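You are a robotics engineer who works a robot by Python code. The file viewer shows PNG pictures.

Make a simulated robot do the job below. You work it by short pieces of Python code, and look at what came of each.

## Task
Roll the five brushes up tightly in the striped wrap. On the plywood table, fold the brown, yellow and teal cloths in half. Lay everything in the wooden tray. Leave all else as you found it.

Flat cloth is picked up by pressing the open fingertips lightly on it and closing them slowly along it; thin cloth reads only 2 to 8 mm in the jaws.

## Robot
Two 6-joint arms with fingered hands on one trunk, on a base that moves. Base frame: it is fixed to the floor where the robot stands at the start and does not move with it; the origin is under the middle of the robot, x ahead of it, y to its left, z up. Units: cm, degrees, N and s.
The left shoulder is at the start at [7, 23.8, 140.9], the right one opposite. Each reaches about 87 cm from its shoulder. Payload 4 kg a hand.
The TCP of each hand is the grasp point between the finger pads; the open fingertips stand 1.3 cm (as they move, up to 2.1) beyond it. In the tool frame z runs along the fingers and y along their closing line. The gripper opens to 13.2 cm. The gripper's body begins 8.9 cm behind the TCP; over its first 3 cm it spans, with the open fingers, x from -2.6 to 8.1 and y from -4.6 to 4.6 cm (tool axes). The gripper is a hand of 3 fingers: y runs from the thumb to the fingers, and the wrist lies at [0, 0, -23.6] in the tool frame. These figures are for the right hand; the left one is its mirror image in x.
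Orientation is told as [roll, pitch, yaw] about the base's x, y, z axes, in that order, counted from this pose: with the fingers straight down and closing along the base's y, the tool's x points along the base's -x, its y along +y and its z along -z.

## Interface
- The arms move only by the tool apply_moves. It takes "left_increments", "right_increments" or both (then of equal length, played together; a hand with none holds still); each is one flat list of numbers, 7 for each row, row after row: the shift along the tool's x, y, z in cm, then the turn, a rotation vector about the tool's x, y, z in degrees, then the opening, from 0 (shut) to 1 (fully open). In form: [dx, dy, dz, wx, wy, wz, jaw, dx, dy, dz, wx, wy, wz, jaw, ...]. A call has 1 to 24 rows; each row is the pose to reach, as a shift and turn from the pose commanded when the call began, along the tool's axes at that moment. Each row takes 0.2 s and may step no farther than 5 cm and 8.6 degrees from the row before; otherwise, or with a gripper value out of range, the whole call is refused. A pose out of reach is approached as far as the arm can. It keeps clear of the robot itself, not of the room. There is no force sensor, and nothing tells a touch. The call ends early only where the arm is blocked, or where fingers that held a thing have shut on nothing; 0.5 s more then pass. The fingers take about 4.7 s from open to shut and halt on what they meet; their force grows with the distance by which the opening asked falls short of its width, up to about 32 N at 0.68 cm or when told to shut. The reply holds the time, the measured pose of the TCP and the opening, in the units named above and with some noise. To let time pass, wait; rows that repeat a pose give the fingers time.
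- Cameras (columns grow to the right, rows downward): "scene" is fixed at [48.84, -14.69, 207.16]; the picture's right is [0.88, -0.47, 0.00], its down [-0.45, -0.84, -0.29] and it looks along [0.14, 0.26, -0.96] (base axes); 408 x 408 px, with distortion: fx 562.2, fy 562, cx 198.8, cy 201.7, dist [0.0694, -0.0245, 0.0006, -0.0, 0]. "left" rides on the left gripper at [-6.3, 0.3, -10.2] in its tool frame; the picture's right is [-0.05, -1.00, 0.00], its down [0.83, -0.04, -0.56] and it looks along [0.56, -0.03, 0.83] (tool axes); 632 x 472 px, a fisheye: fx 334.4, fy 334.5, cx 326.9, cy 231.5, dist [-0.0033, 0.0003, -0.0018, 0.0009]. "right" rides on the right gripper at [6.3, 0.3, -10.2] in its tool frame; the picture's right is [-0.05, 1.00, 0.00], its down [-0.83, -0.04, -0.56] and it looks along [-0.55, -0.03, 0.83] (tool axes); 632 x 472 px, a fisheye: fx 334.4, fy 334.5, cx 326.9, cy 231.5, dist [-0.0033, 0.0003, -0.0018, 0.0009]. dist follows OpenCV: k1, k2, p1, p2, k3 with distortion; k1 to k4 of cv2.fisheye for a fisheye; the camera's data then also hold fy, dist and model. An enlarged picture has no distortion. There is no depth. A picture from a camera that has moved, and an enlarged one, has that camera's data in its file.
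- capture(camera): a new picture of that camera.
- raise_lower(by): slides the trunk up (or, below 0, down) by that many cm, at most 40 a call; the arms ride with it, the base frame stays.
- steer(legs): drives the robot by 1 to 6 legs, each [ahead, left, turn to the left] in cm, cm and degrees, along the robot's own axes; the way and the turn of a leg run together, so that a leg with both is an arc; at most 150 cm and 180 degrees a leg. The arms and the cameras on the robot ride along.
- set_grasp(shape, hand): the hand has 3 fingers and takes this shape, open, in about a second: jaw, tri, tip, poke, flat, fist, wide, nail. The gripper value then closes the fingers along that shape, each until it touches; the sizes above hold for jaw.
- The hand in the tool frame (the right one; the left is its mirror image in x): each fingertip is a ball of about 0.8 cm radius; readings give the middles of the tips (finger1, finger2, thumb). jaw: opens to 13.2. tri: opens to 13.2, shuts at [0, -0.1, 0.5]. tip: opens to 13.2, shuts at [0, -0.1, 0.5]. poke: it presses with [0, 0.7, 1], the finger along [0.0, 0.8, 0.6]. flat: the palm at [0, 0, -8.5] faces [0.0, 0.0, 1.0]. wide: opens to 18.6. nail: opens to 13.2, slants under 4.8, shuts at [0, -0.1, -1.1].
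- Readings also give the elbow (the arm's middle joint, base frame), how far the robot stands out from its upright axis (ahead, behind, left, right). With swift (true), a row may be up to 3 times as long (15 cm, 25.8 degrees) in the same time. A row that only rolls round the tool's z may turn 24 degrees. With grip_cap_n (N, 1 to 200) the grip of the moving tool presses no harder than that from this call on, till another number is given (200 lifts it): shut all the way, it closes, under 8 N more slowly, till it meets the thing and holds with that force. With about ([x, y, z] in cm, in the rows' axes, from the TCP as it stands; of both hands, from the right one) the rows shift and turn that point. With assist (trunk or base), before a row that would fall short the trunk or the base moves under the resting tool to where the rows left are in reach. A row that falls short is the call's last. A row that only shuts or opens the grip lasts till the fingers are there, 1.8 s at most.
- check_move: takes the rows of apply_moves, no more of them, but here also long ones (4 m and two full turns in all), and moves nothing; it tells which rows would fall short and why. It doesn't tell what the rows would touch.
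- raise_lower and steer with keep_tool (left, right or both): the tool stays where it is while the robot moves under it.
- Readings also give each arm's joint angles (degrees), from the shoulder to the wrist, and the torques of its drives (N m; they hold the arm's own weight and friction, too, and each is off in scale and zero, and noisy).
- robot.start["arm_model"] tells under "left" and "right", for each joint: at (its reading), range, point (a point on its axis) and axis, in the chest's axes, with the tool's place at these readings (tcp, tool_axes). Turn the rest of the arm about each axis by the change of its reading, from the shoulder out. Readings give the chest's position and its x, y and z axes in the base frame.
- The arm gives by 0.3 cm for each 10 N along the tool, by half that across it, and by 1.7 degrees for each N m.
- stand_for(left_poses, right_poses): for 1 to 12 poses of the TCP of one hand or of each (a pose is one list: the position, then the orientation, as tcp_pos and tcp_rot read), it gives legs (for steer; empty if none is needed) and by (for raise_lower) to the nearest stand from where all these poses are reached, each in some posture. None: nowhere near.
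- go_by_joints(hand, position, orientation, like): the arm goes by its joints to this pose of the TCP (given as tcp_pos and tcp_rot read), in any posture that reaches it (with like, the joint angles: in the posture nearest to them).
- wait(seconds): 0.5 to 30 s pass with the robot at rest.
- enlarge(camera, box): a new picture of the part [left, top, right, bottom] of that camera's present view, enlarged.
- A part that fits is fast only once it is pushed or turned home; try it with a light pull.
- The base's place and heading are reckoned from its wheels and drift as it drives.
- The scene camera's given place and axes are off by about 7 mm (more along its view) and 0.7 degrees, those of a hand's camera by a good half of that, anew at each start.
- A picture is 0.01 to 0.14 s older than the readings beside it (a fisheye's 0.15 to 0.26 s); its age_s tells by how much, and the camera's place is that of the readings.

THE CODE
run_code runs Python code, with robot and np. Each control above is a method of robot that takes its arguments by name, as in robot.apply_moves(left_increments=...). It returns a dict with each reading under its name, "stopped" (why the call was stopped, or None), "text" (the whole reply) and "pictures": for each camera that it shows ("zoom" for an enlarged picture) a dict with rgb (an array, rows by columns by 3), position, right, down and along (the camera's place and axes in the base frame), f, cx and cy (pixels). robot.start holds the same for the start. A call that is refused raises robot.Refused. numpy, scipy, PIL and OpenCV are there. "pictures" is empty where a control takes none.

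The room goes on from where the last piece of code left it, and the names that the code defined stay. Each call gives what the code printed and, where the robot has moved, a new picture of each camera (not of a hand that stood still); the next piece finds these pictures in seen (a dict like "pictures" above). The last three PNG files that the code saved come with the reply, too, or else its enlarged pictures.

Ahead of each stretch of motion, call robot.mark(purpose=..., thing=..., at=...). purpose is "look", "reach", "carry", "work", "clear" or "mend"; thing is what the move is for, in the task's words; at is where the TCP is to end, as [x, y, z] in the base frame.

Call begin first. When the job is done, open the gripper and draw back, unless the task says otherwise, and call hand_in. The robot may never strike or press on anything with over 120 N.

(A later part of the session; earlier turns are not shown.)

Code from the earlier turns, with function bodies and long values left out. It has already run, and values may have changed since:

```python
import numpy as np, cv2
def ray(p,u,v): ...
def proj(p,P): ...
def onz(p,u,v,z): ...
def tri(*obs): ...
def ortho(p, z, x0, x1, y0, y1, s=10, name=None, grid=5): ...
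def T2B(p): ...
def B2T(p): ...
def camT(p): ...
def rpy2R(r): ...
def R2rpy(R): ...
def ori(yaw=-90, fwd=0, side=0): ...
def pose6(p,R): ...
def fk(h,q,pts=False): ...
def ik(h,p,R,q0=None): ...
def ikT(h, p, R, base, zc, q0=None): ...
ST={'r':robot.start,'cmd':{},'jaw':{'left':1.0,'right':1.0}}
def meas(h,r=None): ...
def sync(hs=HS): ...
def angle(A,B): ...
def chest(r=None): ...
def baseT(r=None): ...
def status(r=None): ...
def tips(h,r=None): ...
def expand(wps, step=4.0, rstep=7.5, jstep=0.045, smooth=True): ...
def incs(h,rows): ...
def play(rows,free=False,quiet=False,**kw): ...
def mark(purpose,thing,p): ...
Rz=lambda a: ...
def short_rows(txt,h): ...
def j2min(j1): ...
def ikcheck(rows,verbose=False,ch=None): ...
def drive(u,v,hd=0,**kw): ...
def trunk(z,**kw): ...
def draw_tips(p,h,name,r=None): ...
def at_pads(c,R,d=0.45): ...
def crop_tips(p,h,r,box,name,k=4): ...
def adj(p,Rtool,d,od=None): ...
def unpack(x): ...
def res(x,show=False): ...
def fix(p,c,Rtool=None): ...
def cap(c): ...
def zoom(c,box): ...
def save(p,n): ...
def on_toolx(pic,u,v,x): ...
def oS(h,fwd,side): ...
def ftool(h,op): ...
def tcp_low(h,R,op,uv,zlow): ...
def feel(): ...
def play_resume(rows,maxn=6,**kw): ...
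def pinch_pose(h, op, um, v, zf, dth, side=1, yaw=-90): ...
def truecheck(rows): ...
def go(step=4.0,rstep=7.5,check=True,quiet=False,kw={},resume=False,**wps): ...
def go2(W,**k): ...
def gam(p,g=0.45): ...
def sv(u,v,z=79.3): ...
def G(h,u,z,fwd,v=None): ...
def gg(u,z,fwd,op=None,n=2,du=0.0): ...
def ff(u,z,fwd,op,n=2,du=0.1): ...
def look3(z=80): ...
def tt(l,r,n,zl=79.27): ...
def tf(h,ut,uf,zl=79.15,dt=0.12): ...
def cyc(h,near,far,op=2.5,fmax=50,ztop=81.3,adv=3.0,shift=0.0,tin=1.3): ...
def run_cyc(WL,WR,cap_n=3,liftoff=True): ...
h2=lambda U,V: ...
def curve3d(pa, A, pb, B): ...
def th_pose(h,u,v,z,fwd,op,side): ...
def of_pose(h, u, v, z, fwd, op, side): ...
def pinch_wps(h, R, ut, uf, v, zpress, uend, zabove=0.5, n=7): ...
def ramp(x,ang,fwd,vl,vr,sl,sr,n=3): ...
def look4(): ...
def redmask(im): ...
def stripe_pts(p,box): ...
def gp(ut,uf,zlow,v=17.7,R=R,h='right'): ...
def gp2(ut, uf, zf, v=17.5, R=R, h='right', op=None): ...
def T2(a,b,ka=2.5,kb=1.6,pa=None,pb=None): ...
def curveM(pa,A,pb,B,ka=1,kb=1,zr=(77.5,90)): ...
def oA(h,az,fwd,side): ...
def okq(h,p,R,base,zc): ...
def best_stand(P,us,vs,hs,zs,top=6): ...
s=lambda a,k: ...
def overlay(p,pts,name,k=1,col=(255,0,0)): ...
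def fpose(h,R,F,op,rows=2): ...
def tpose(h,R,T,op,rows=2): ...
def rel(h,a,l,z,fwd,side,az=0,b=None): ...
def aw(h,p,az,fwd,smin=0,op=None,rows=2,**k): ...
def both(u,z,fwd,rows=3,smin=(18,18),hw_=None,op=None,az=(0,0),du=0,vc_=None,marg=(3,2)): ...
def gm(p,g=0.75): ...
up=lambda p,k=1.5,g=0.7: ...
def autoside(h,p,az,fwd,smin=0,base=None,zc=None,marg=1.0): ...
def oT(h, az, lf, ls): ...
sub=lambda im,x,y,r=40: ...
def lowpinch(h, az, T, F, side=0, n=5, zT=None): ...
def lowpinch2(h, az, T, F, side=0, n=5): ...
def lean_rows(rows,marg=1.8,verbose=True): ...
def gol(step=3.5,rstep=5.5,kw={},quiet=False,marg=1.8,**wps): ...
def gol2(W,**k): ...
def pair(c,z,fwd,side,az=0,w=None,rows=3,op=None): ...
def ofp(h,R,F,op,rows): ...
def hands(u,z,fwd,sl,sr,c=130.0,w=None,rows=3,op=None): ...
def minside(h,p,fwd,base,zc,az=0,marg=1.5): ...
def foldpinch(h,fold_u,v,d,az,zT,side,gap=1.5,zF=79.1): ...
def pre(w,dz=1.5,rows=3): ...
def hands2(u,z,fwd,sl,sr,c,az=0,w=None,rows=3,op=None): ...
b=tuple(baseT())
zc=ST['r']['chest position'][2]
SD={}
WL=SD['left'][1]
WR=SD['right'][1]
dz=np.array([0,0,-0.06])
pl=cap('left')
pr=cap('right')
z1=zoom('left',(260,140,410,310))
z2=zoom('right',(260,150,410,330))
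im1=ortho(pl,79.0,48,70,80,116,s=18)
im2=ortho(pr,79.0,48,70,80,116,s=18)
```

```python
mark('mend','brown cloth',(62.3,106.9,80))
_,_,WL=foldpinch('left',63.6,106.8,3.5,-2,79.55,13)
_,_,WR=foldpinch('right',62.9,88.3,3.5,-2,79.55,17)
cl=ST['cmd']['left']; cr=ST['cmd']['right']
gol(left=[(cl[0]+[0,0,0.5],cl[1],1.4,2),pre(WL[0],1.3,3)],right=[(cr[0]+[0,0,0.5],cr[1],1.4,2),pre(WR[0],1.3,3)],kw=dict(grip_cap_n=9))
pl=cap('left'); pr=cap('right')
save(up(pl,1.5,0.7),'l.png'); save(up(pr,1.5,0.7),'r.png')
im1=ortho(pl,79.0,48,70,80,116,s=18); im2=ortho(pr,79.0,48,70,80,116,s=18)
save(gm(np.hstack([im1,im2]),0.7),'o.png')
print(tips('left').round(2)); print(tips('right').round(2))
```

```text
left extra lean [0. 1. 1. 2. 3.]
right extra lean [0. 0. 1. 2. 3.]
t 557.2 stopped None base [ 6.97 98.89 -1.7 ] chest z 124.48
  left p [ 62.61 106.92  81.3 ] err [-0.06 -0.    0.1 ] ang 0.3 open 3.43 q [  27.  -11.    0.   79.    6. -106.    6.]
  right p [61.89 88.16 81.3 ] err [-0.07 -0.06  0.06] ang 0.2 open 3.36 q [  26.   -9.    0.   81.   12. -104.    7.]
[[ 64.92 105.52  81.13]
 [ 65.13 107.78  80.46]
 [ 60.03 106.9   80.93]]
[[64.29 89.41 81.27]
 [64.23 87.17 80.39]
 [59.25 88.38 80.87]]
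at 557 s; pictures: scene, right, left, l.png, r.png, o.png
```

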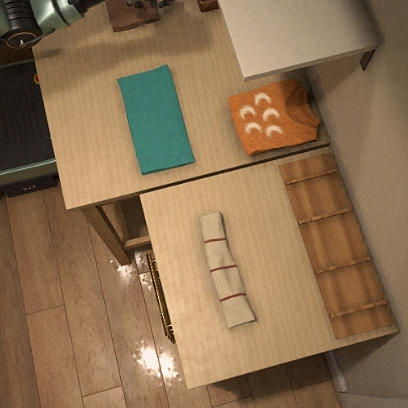

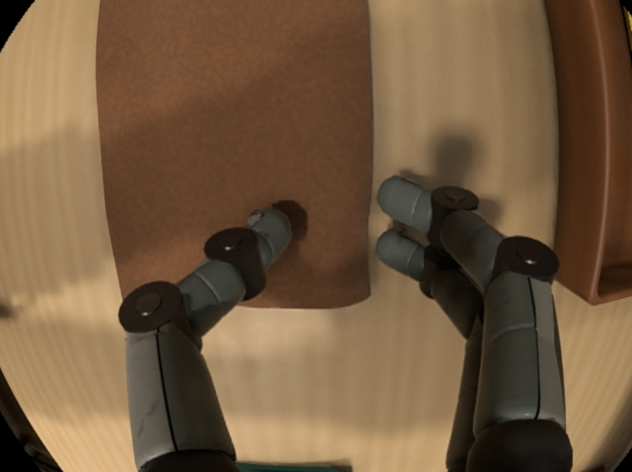

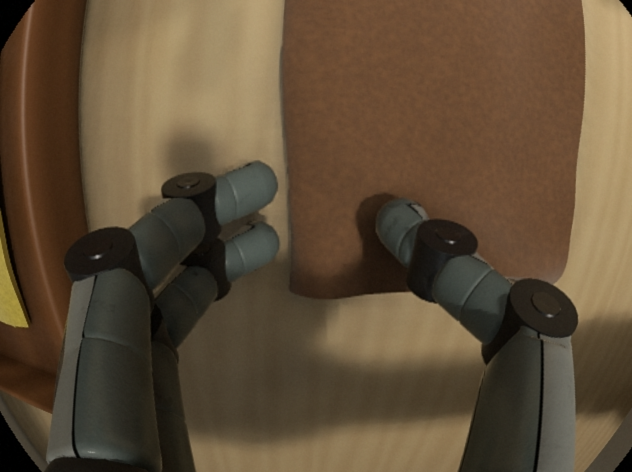

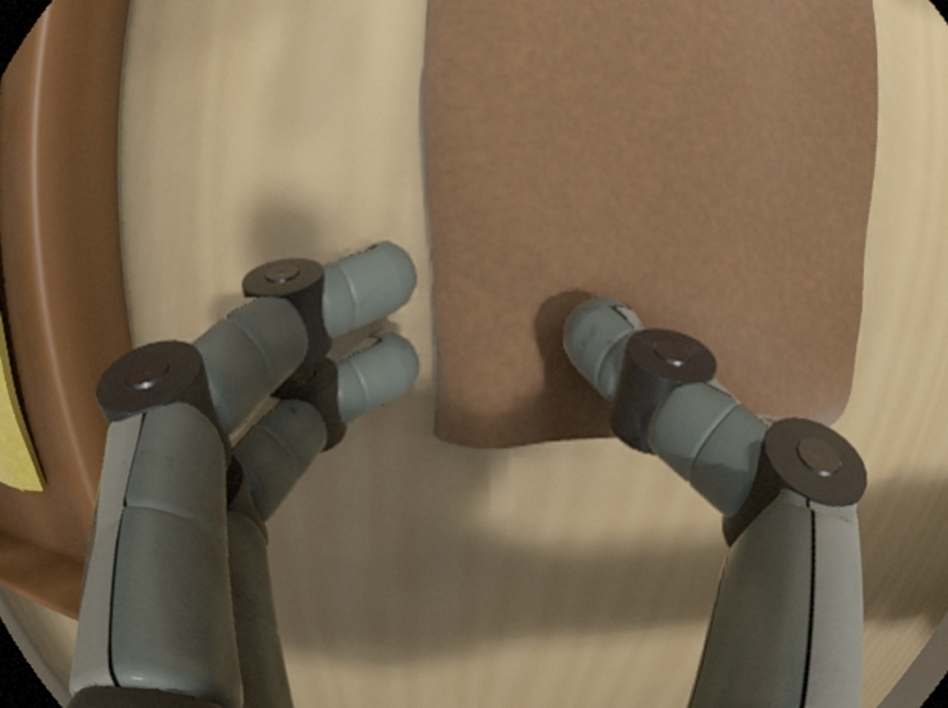

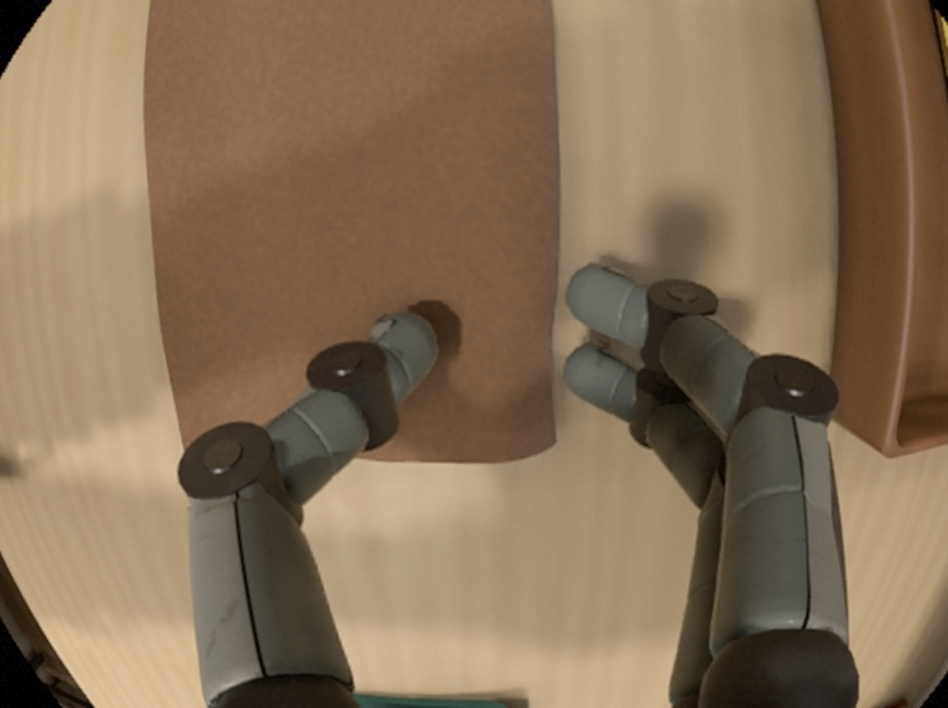

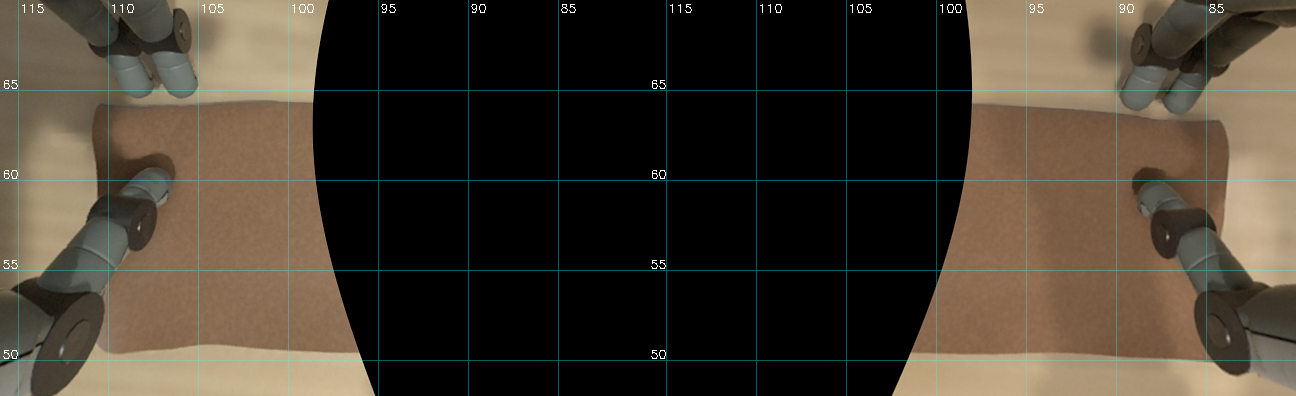

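```python
_,_,WL=foldpinch('left',64.1,106.8,3.8,-2,79.5,14,gap=1.2,zF=79.04)
_,_,WR=foldpinch('right',63.4,88.3,3.8,-2,79.5,18,gap=1.2,zF=79.04)
for h,W in (('left',WL),('right',WR)): print([round(okq(h,w[0],w[1],tuple(baseT()),124.5)[0],1) for w in W])
dzs=[0,0,-0.02,-0.06,-0.1,-0.12]
mk=lambda W:[(w[0]+[0,0,d],w[1],w[2],3 if i==0 else 2) for i,(w,d) in enumerate(zip(W,dzs))]
go(left=mk(WL),right=mk(WR),kw=dict(grip_cap_n=9))
print(tips('left').round(2)); print(tips('right').round(2))
pl=cap('left'); pr=cap('right')
save(up(pl,1.5,0.7),'l.png'); save(up(pr,1.5,0.7),'r.png')
```

```text
[np.float64(1.1), np.float64(0.9), np.float64(0.6), np.float64(0.3), np.float64(-0.1), np.float64(-0.4)]
[np.float64(1.5), np.float64(1.2), np.float64(0.9), np.float64(0.5), np.float64(0.1), np.float64(-0.1)]
t 560.2 stopped None base [ 6.97 98.89 -1.7 ] chest z 124.49
  left p [ 61.55 106.99  79.88] err [0.23 0.01 0.15] ang 0.4 open 1.06 q [  25.  -12.    0.   80.    3. -105.    6.]
  right p [60.56 88.29 79.83] err [-0.04  0.01  0.08] ang 0.4 open 1.13 q [  23.  -11.    0.   82.    8. -104.    6.]
[[ 62.42 105.69  79.94]
 [ 62.55 107.99  79.23]
 [ 60.48 106.96  79.71]]
[[61.47 89.54 79.98]
 [61.64 87.29 79.1 ]
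 [59.6  88.39 79.65]]
at 560 s; pictures: scene, right, left, l.png, r.png
```

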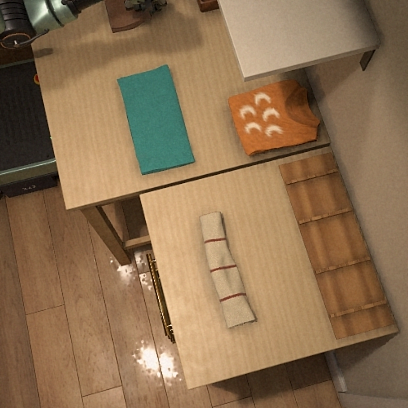

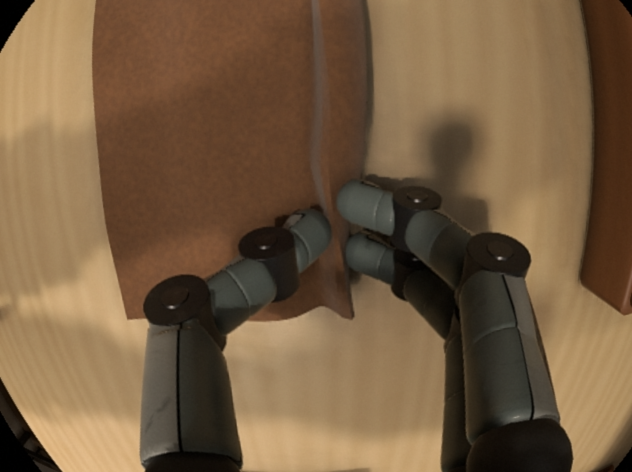

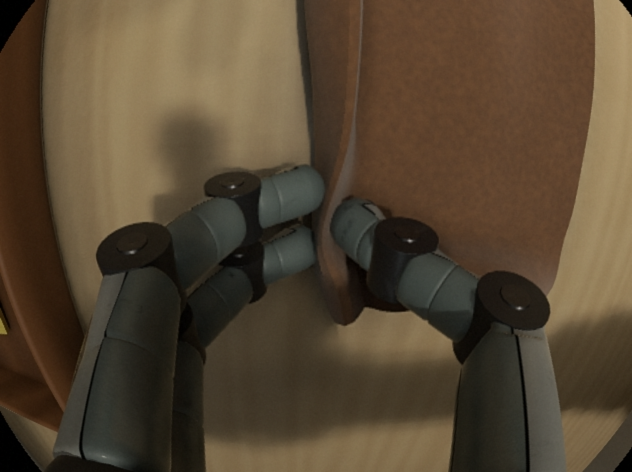

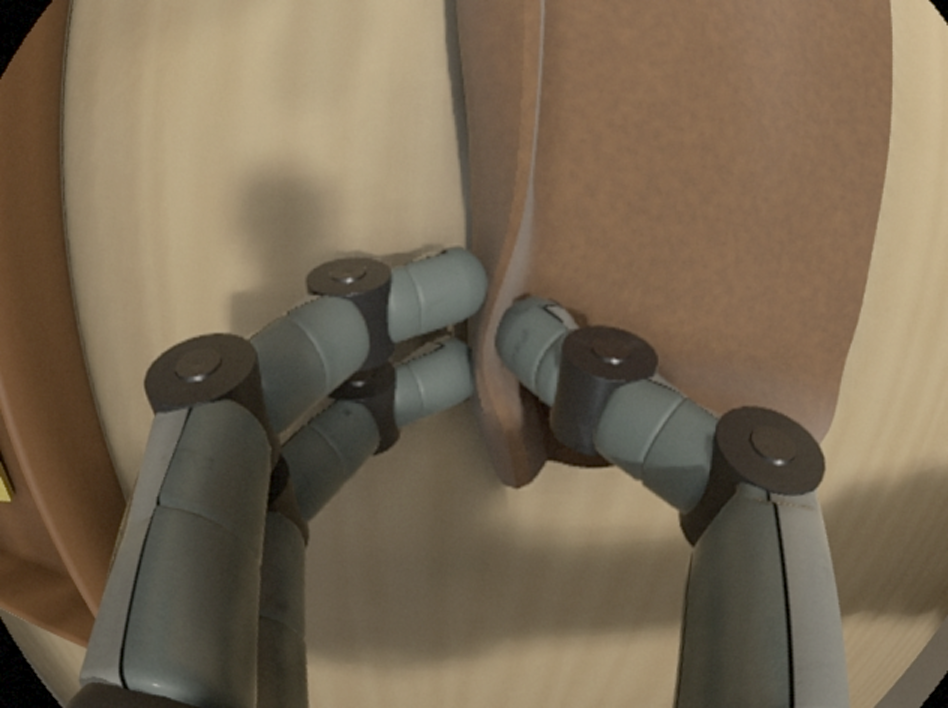

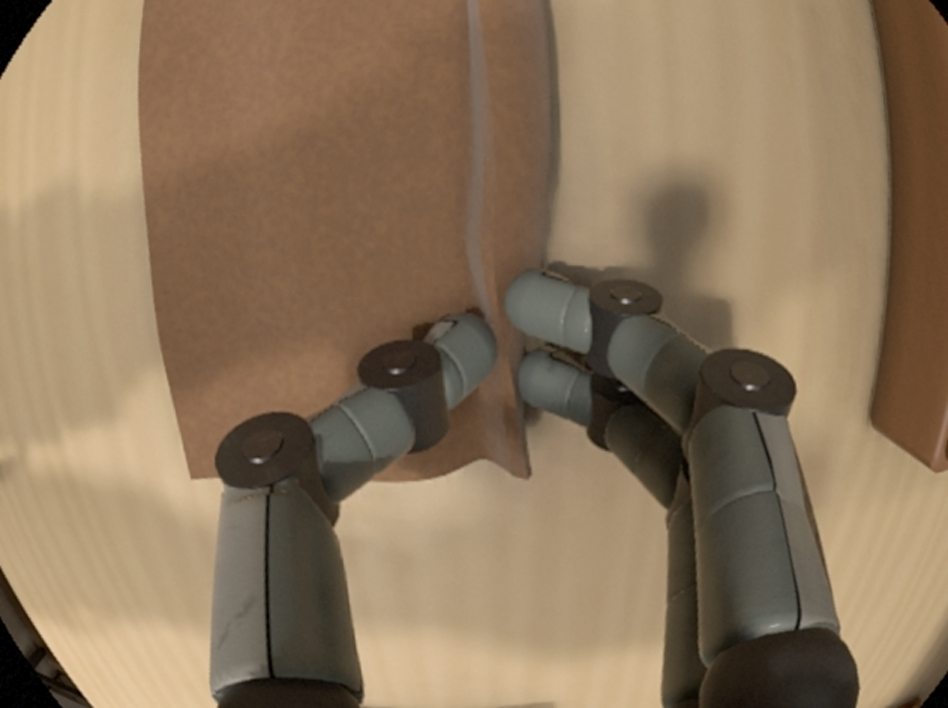

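```python
hw=9.35
W=[hands2(61.1,82.3,4,18,21,97.65,-3,rows=4),hands2(61.2,87,13,22,25,97.7,-2.7,rows=3),hands2(62,92,21,24,27,97.7,-2.4,rows=3),hands2(64,96,28,25,28,97.7,-2.2,rows=3)]
mark('carry','brown cloth',(91,110.7,82.5))
gol2(W)
pl=cap('left'); pr=cap('right')
save(up(pl,1.5,0.7),'l.png'); save(up(pr,1.5,0.7),'r.png')
```

```text
left extra lean [6. 5. 5. 5. 5. 4. 3. 3. 3. 3. 3. 3. 2.]
right extra lean [4. 4. 4. 4. 3. 3. 3. 3. 2. 2. 2. 2. 2.]
t 563.4 stopped None base [ 6.97 98.89 -1.7 ] chest z 124.48
  left p [ 64.56 107.01  96.06] err [ 0.2  -0.03  0.06] ang 0.2 open 0.86 q [  22.   -8.    0.  110.   19. -103.    4.]
  right p [63.6  88.27 96.04] err [-0.04 -0.08  0.04] ang 0.3 open 0.94 q [  20.   -8.    0.  111.   22. -102.    5.]
at 563 s; pictures: scene, right, left, l.png, r.png
```

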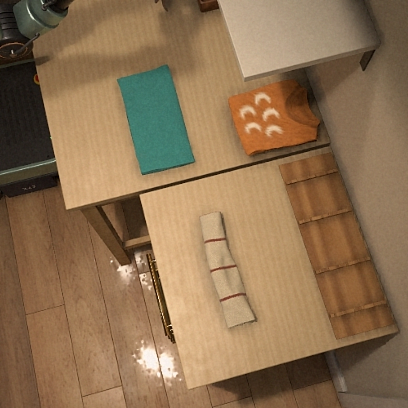

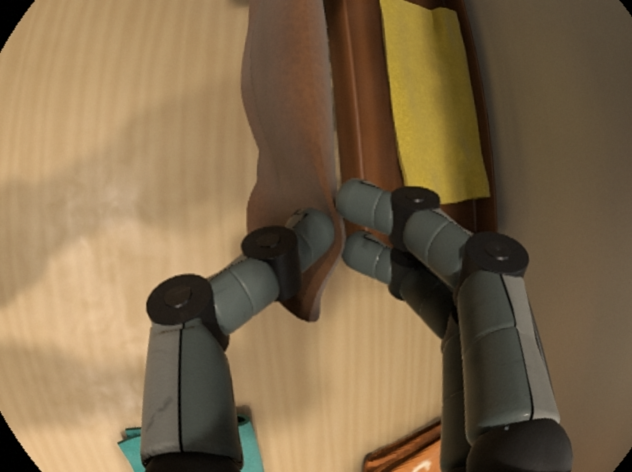

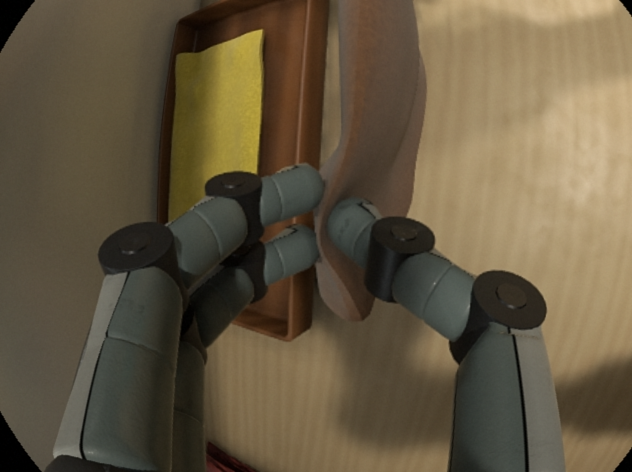

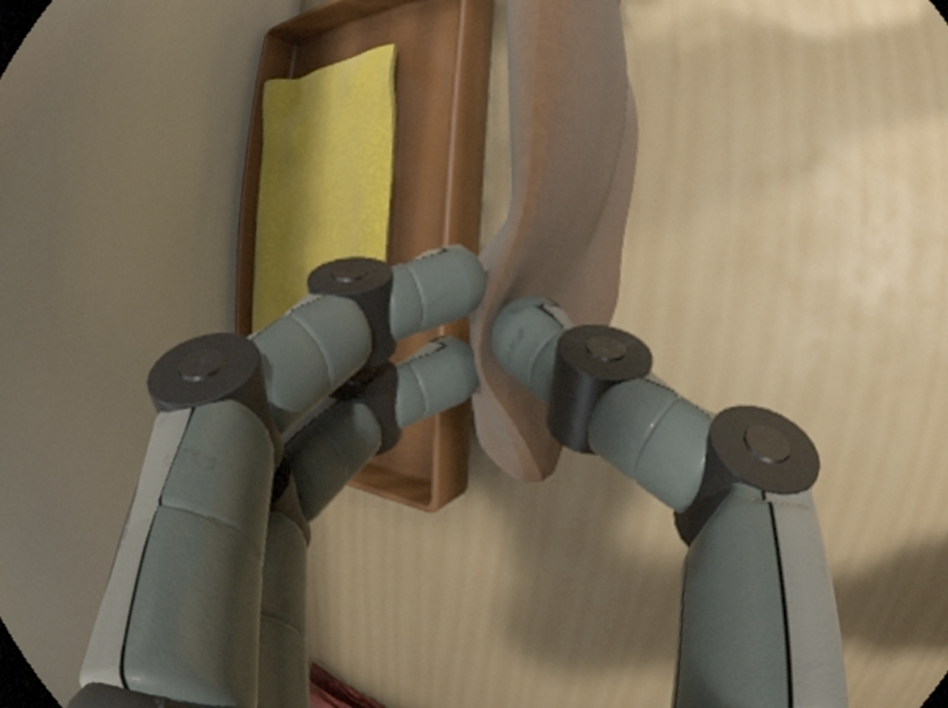

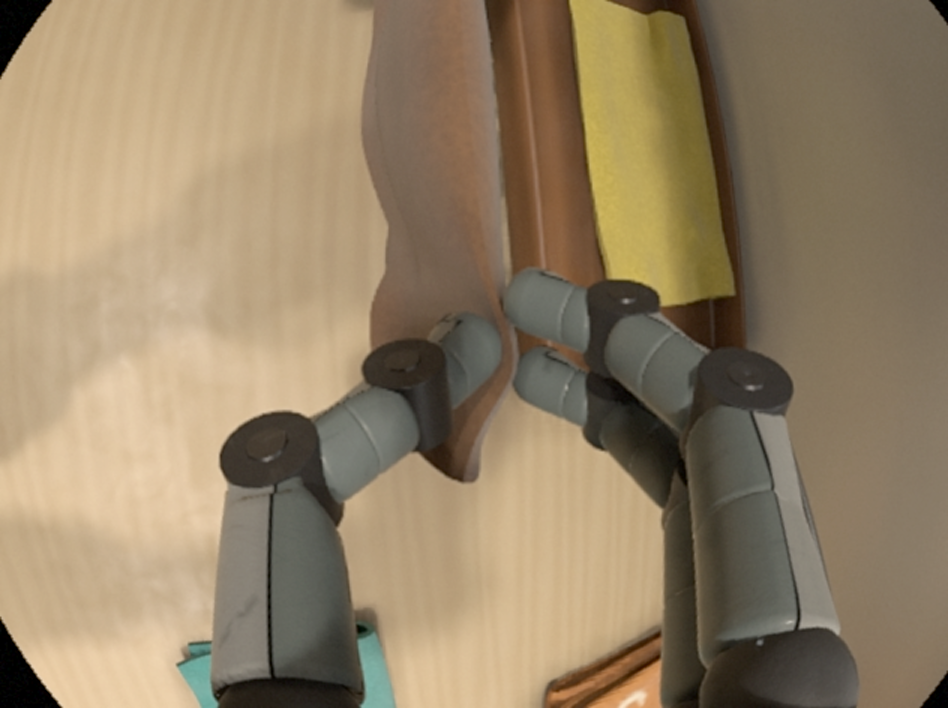

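```python
drive(12.6,102.6,-1.5)
c=101.4
W=[hands2(76,96,38,25,26,c,-1.7,rows=3),hands2(79.5,93.5,42,23,24,c,-1.7,rows=3)]
gol2(W)
pl=cap('left'); pr=cap('right')
save(up(pl,1.5,0.6),'l.png'); save(up(pr,1.5,0.6),'r.png')
im1=ortho(pl,81,68,97,80,124,s=15); im2=ortho(pr,81,68,97,80,124,s=15)
save(gm(np.hstack([im1,im2]),0.6),'o.png')
```

```text
t 568.9 stopped None base [ 12.52 102.9   -1.5 ] chest z 124.48
  left p [ 70.03 111.05  96.1 ] err [0. 0. 0.] ang 0.0 open 0.86 q [  22.   -8.    0.  110.   19. -103.    4.]
  right p [69.13 92.32 96.08] err [0. 0. 0.] ang 0.0 open 0.94 q [  20.   -8.    0.  111.   22. -102.    5.]
left extra lean [1. 1. 0. 0. 0. 0.]
t 570.7 stopped None base [ 12.51 102.9   -1.5 ] chest z 124.48
  left p [ 79.84 110.76  93.45] err [ 0.06  0.01 -0.05] ang 0.4 open 0.86 q [ 25.  -8.   0.  94.  16. -78.  -6.]
  right p [79.3  92.06 93.48] err [ 0.07  0.   -0.02] ang 0.2 open 0.84 q [ 25.  -9.   0.  94.  16. -78.  -6.]
at 571 s; pictures: scene, right, left, l.png, r.png, o.png
```

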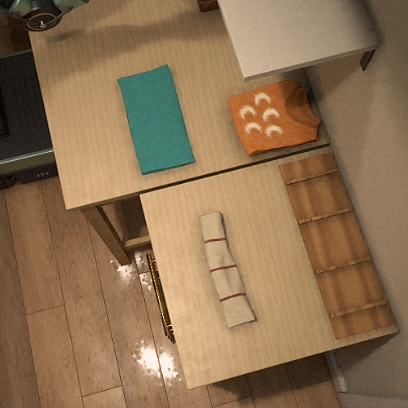

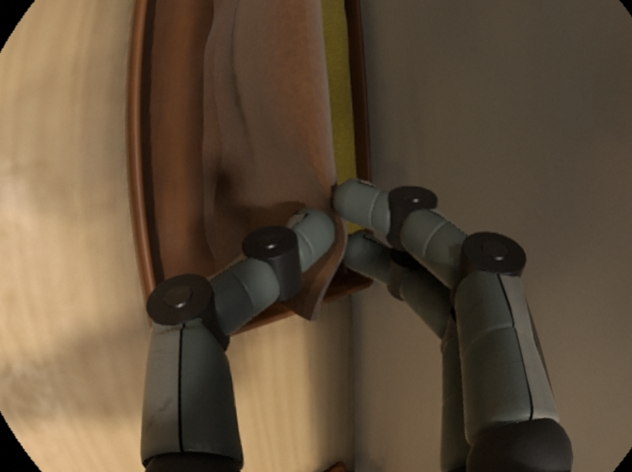

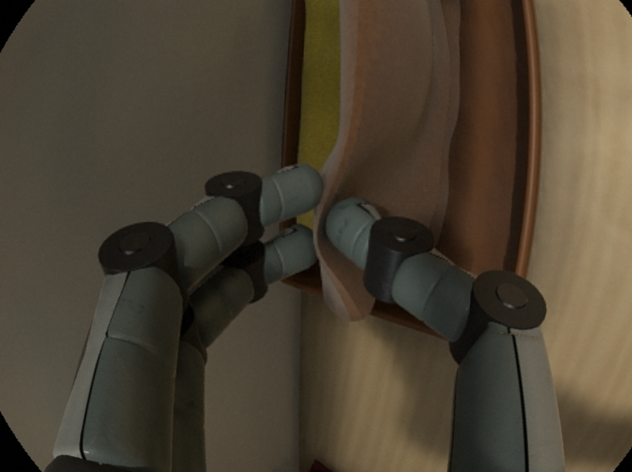

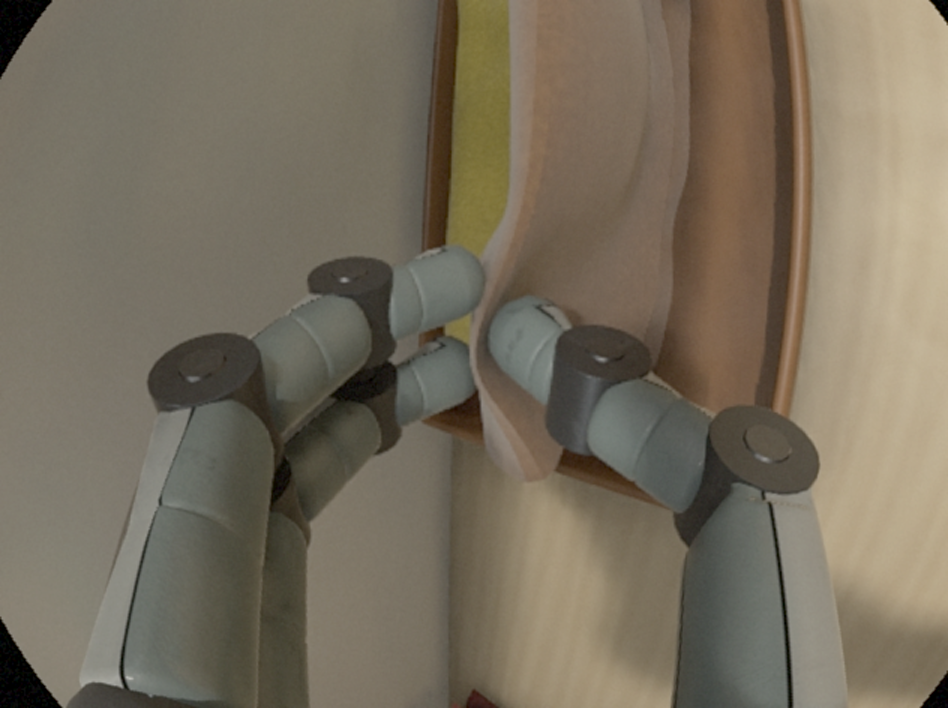

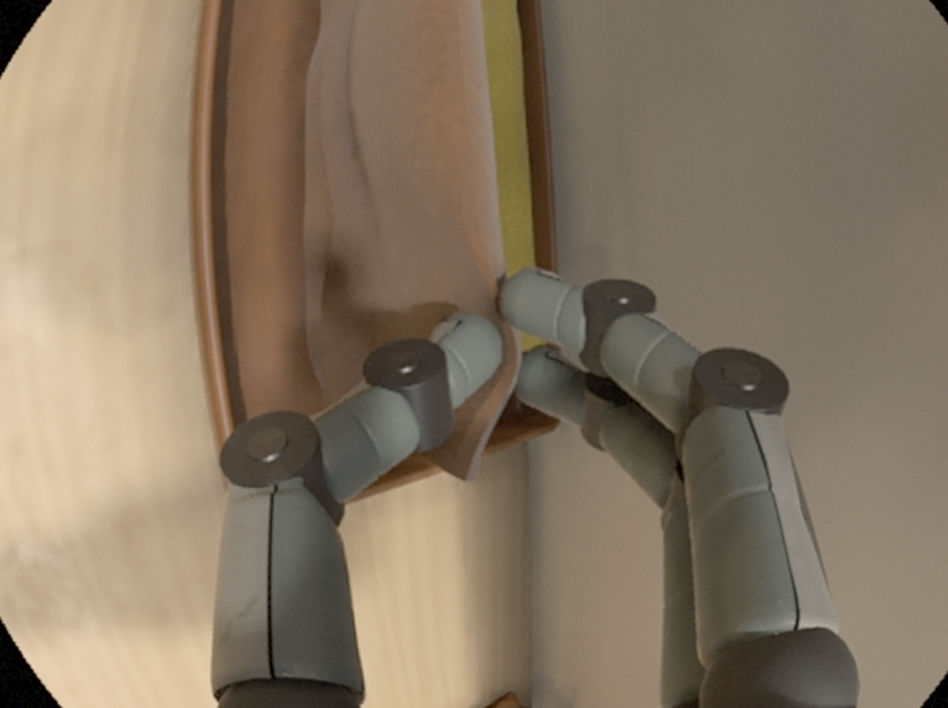

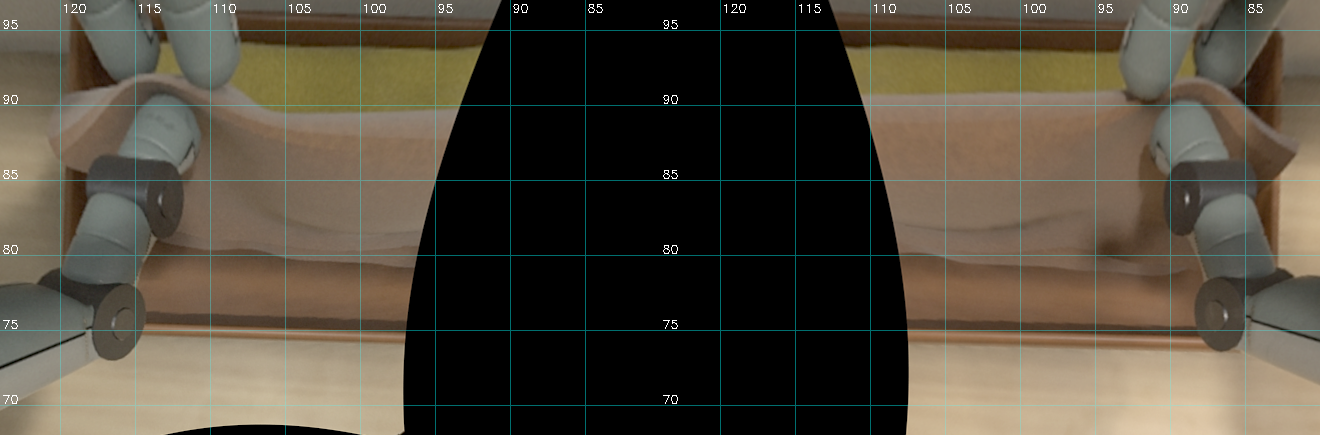

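```python
z1=zoom('left',(370,0,490,130)); z2=zoom('right',(175,30,295,200)); z3=zoom('left',(370,120,490,260))
save(up(z1,1.3,0.5),'z1.png'); save(up(z2,1.3,0.5),'z2.png'); save(up(z3,1.3,0.5),'z3.png')
```

```text
at 575 s; pictures: z1.png, z2.png, z3.png
```

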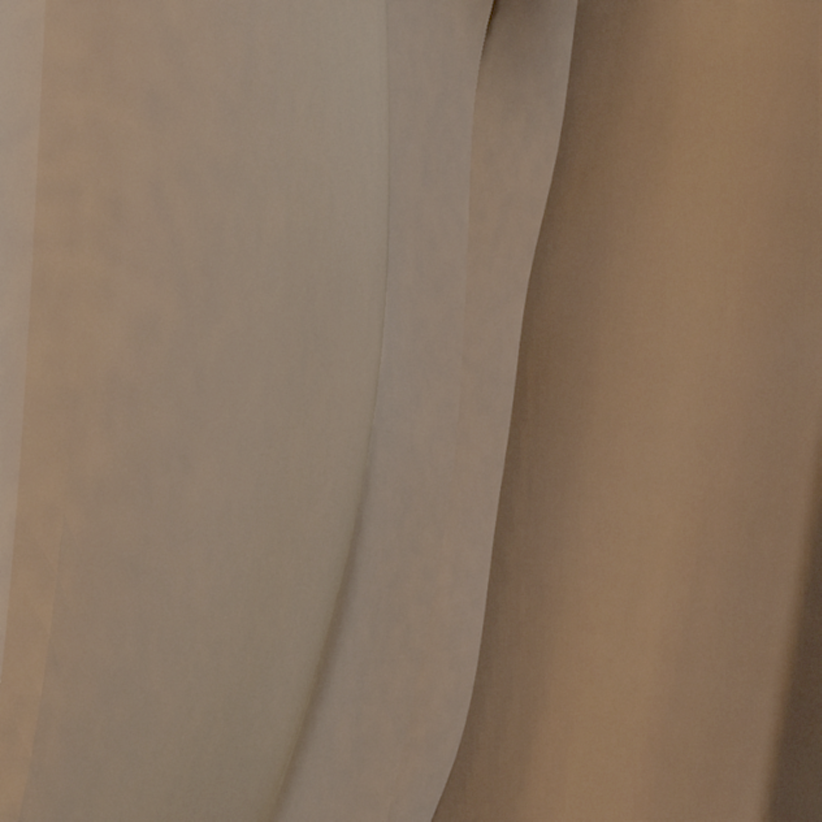

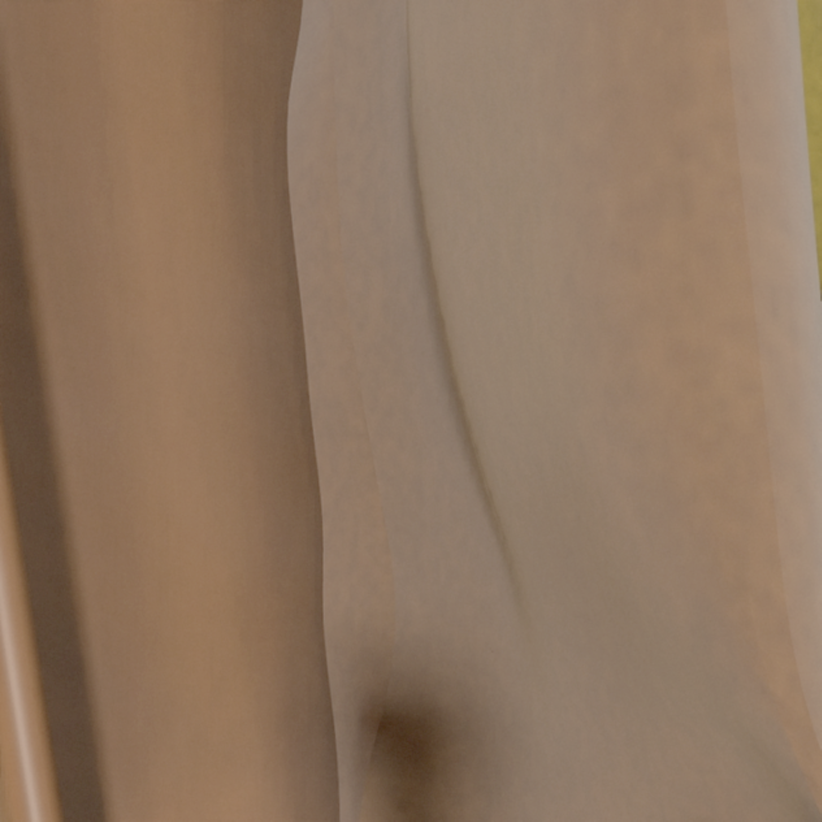

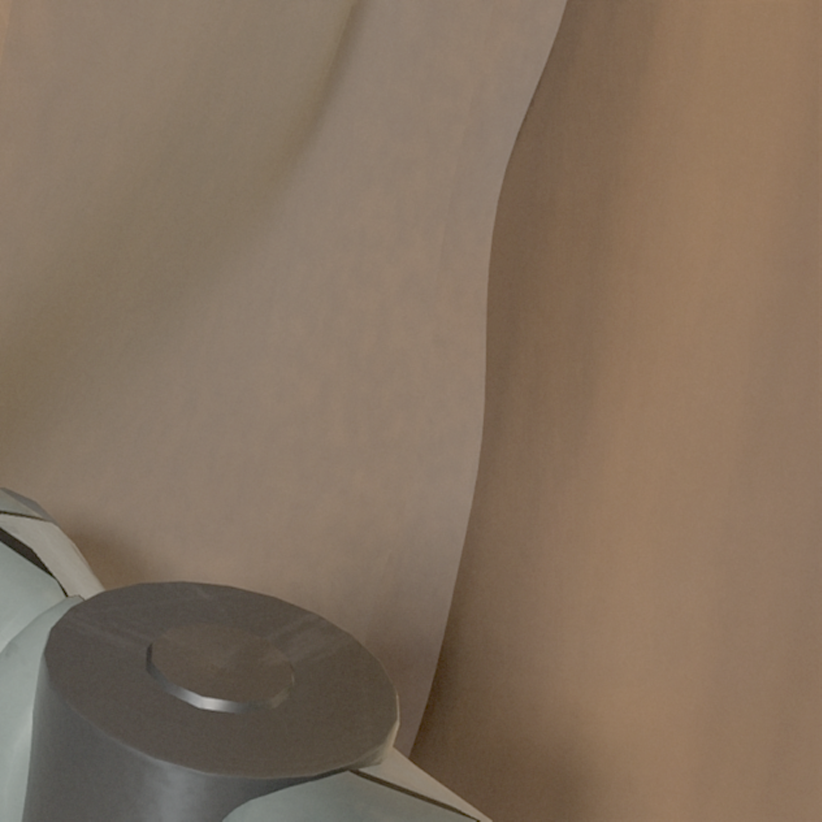

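```python
W=[hands2(80.3,89.9,42,21,22,c,-1.7,rows=4),hands2(83.2,87.3,42,17,18,c,-1.7,rows=3),hands2(86.8,84.7,42,12,13,c,-1.7,rows=3),hands2(90.2,82.7,42,8,9,c,-1.7,rows=3)]
gol2(W)
pl=cap('left'); pr=cap('right')
save(up(pl,1.5,0.6),'l.png'); save(up(pr,1.5,0.6),'r.png')
im1=ortho(pl,80,72,97,80,124,s=15); im2=ortho(pr,80,72,97,80,124,s=15)
save(gm(np.hstack([im1,im2]),0.6),'o.png')
```

```text
left extra lean [0. 1. 1. 2. 1. 1. 0. 0. 0. 0. 0. 0. 0.]
right extra lean [0. 0. 1. 1. 1. 1. 1. 0. 0. 0. 0. 0. 0.]
t 577.8 stopped None base [ 12.51 102.9   -1.5 ] chest z 124.48
  left p [ 90.52 110.75  82.71] err [0.05 0.   0.01] ang 0.2 open 0.86 q [ 43. -11.   0.  47.  -4. -47.   2.]
  right p [89.97 92.09 82.66] err [ 0.05  0.04 -0.04] ang 0.1 open 0.84 q [ 43. -12.   0.  46.  -4. -47.   3.]
at 578 s; pictures: scene, right, left, l.png, r.png, o.png
```

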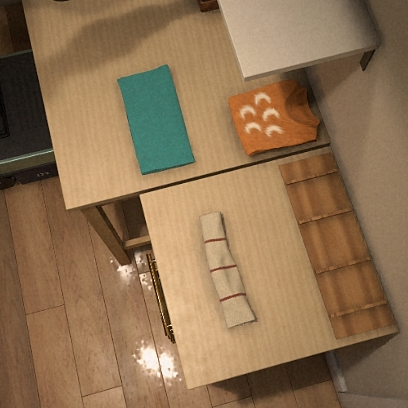

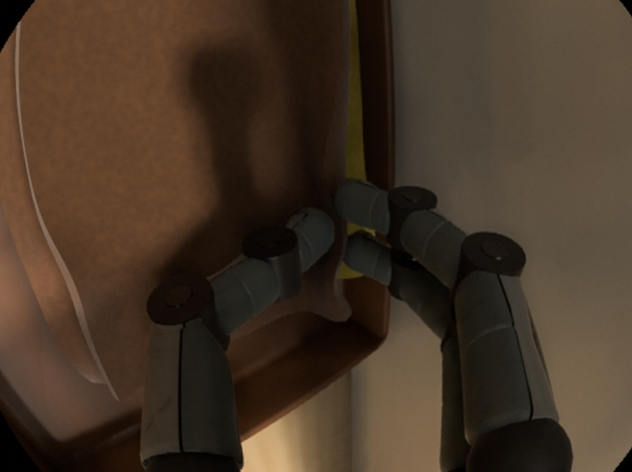

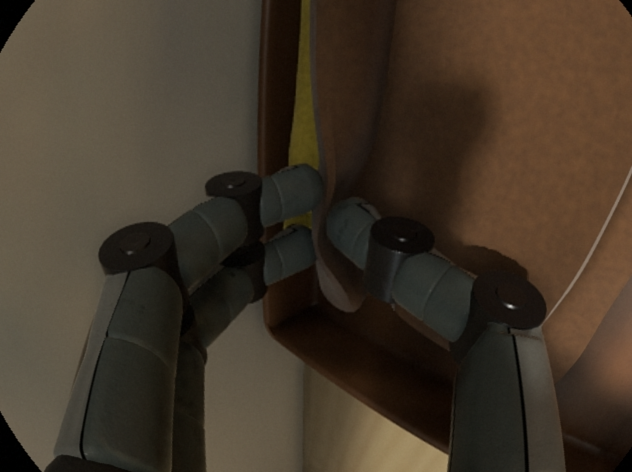

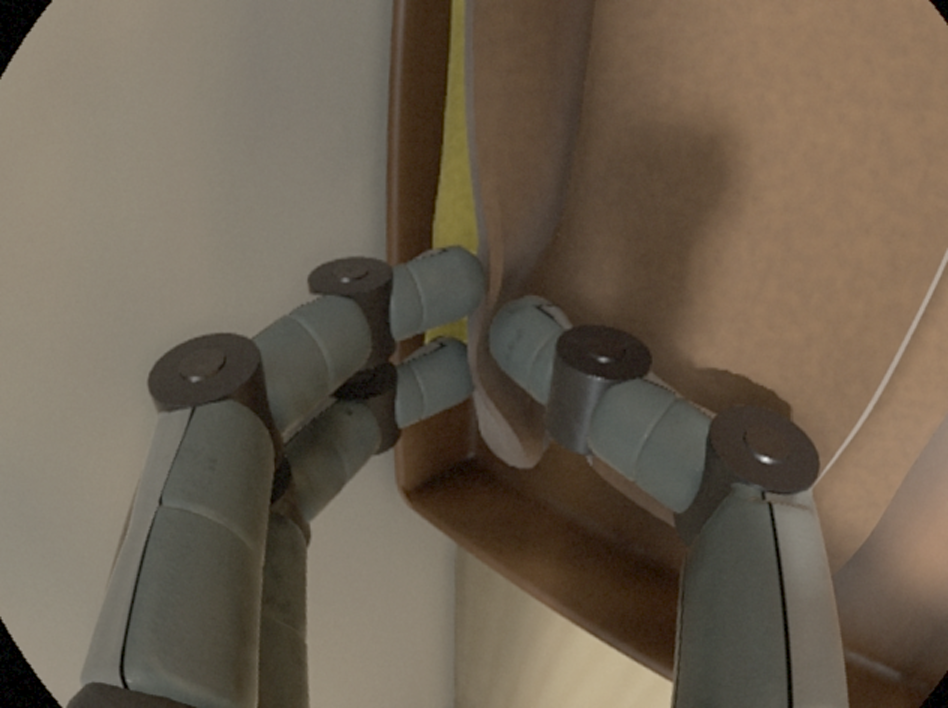

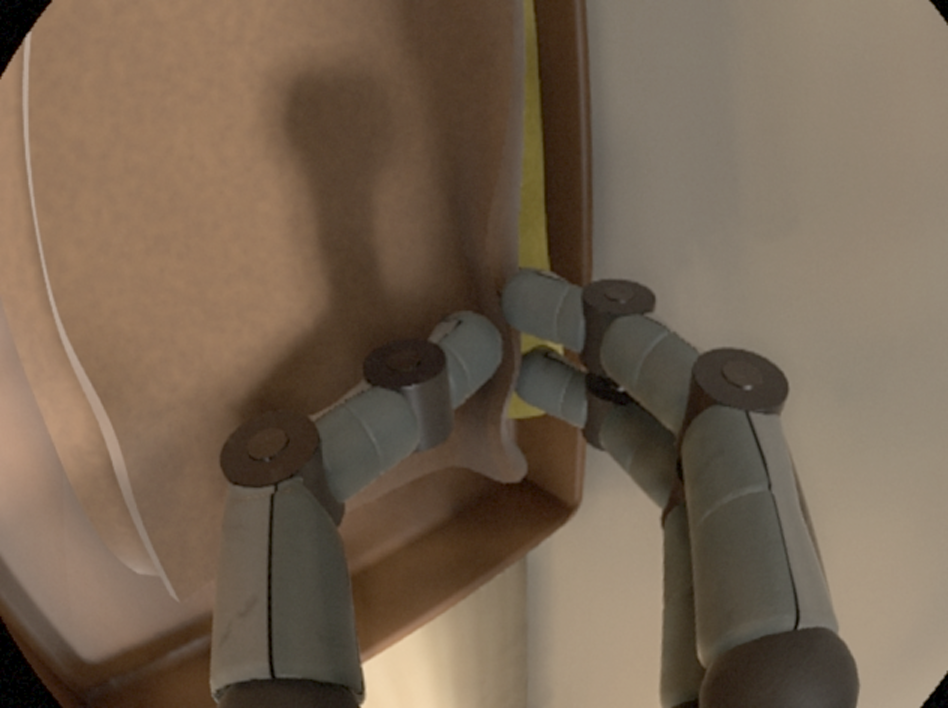

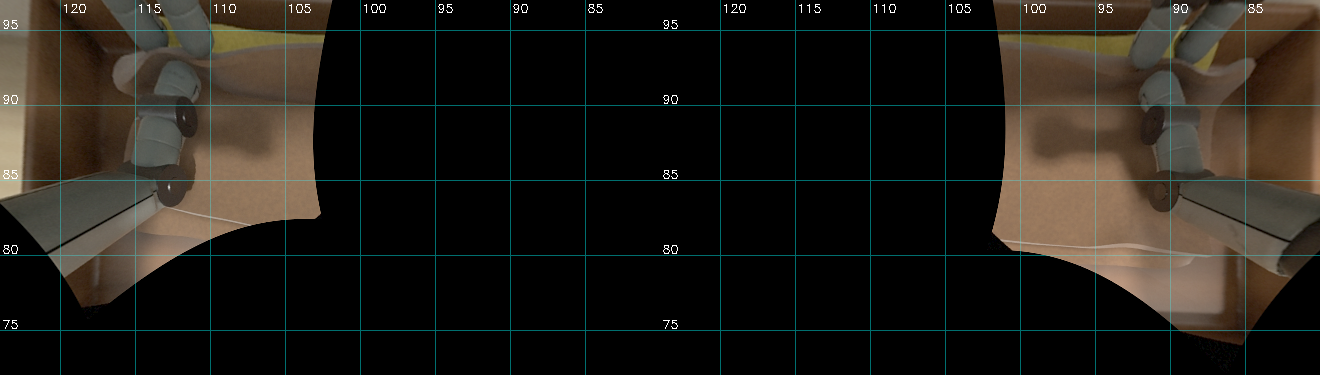

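```python
def hp(uL,zL,uR,zR,fwd,s,rows=3,op=None,c=101.4,w=None):
    w=hw if w is None else w
    az=-np.degrees(np.arctan2(uL-uR,2*w)); ww=np.sqrt(max(w*w-((uL-uR)/2)**2-((zL-zR)/2)**2,1))
    return (((uL,c+ww,zL),oA('left',az,fwd,s),op,rows),((uR,c-ww,zR),oA('right',az,fwd,s+1),op,rows))
mark('mend','brown cloth',(88.7,110.7,82.7))
W=[hp(87.2,85.3,86.5,85.6,42,12),hp(83.3,88.0,82.3,88.7,42,17),hp(80.3,89.7,79.0,90.8,42,22)]
gol2(W)
pl=cap('left'); pr=cap('right')
save(up(pl,1.5,0.6),'l.png'); save(up(pr,1.5,0.6),'r.png')
im1=ortho(pl,79.7,72,97,80,124,s=15); im2=ortho(pr,79.7,72,97,80,124,s=15)
save(gm(np.hstack([im1,im2]),0.6),'o.png')
```

```text
right extra lean [0. 0. 0. 1. 2. 4. 5. 5. 5.]
t 580.3 stopped None base [ 12.51 102.9   -1.5 ] chest z 124.48
  left p [ 80.3  110.71  89.6 ] err [-0.  -0.  -0.1] ang 0.2 open 0.86 q [ 24.  -8.   0.  89.  17. -73.  -9.]
  right p [79.08 92.12 90.72] err [ 0.08  0.03 -0.08] ang 0.2 open 0.84 q [ 22.  -8.   0.  92.  18. -72.  -3.]
at 580 s; pictures: scene, right, left, l.png, r.png, o.png
```

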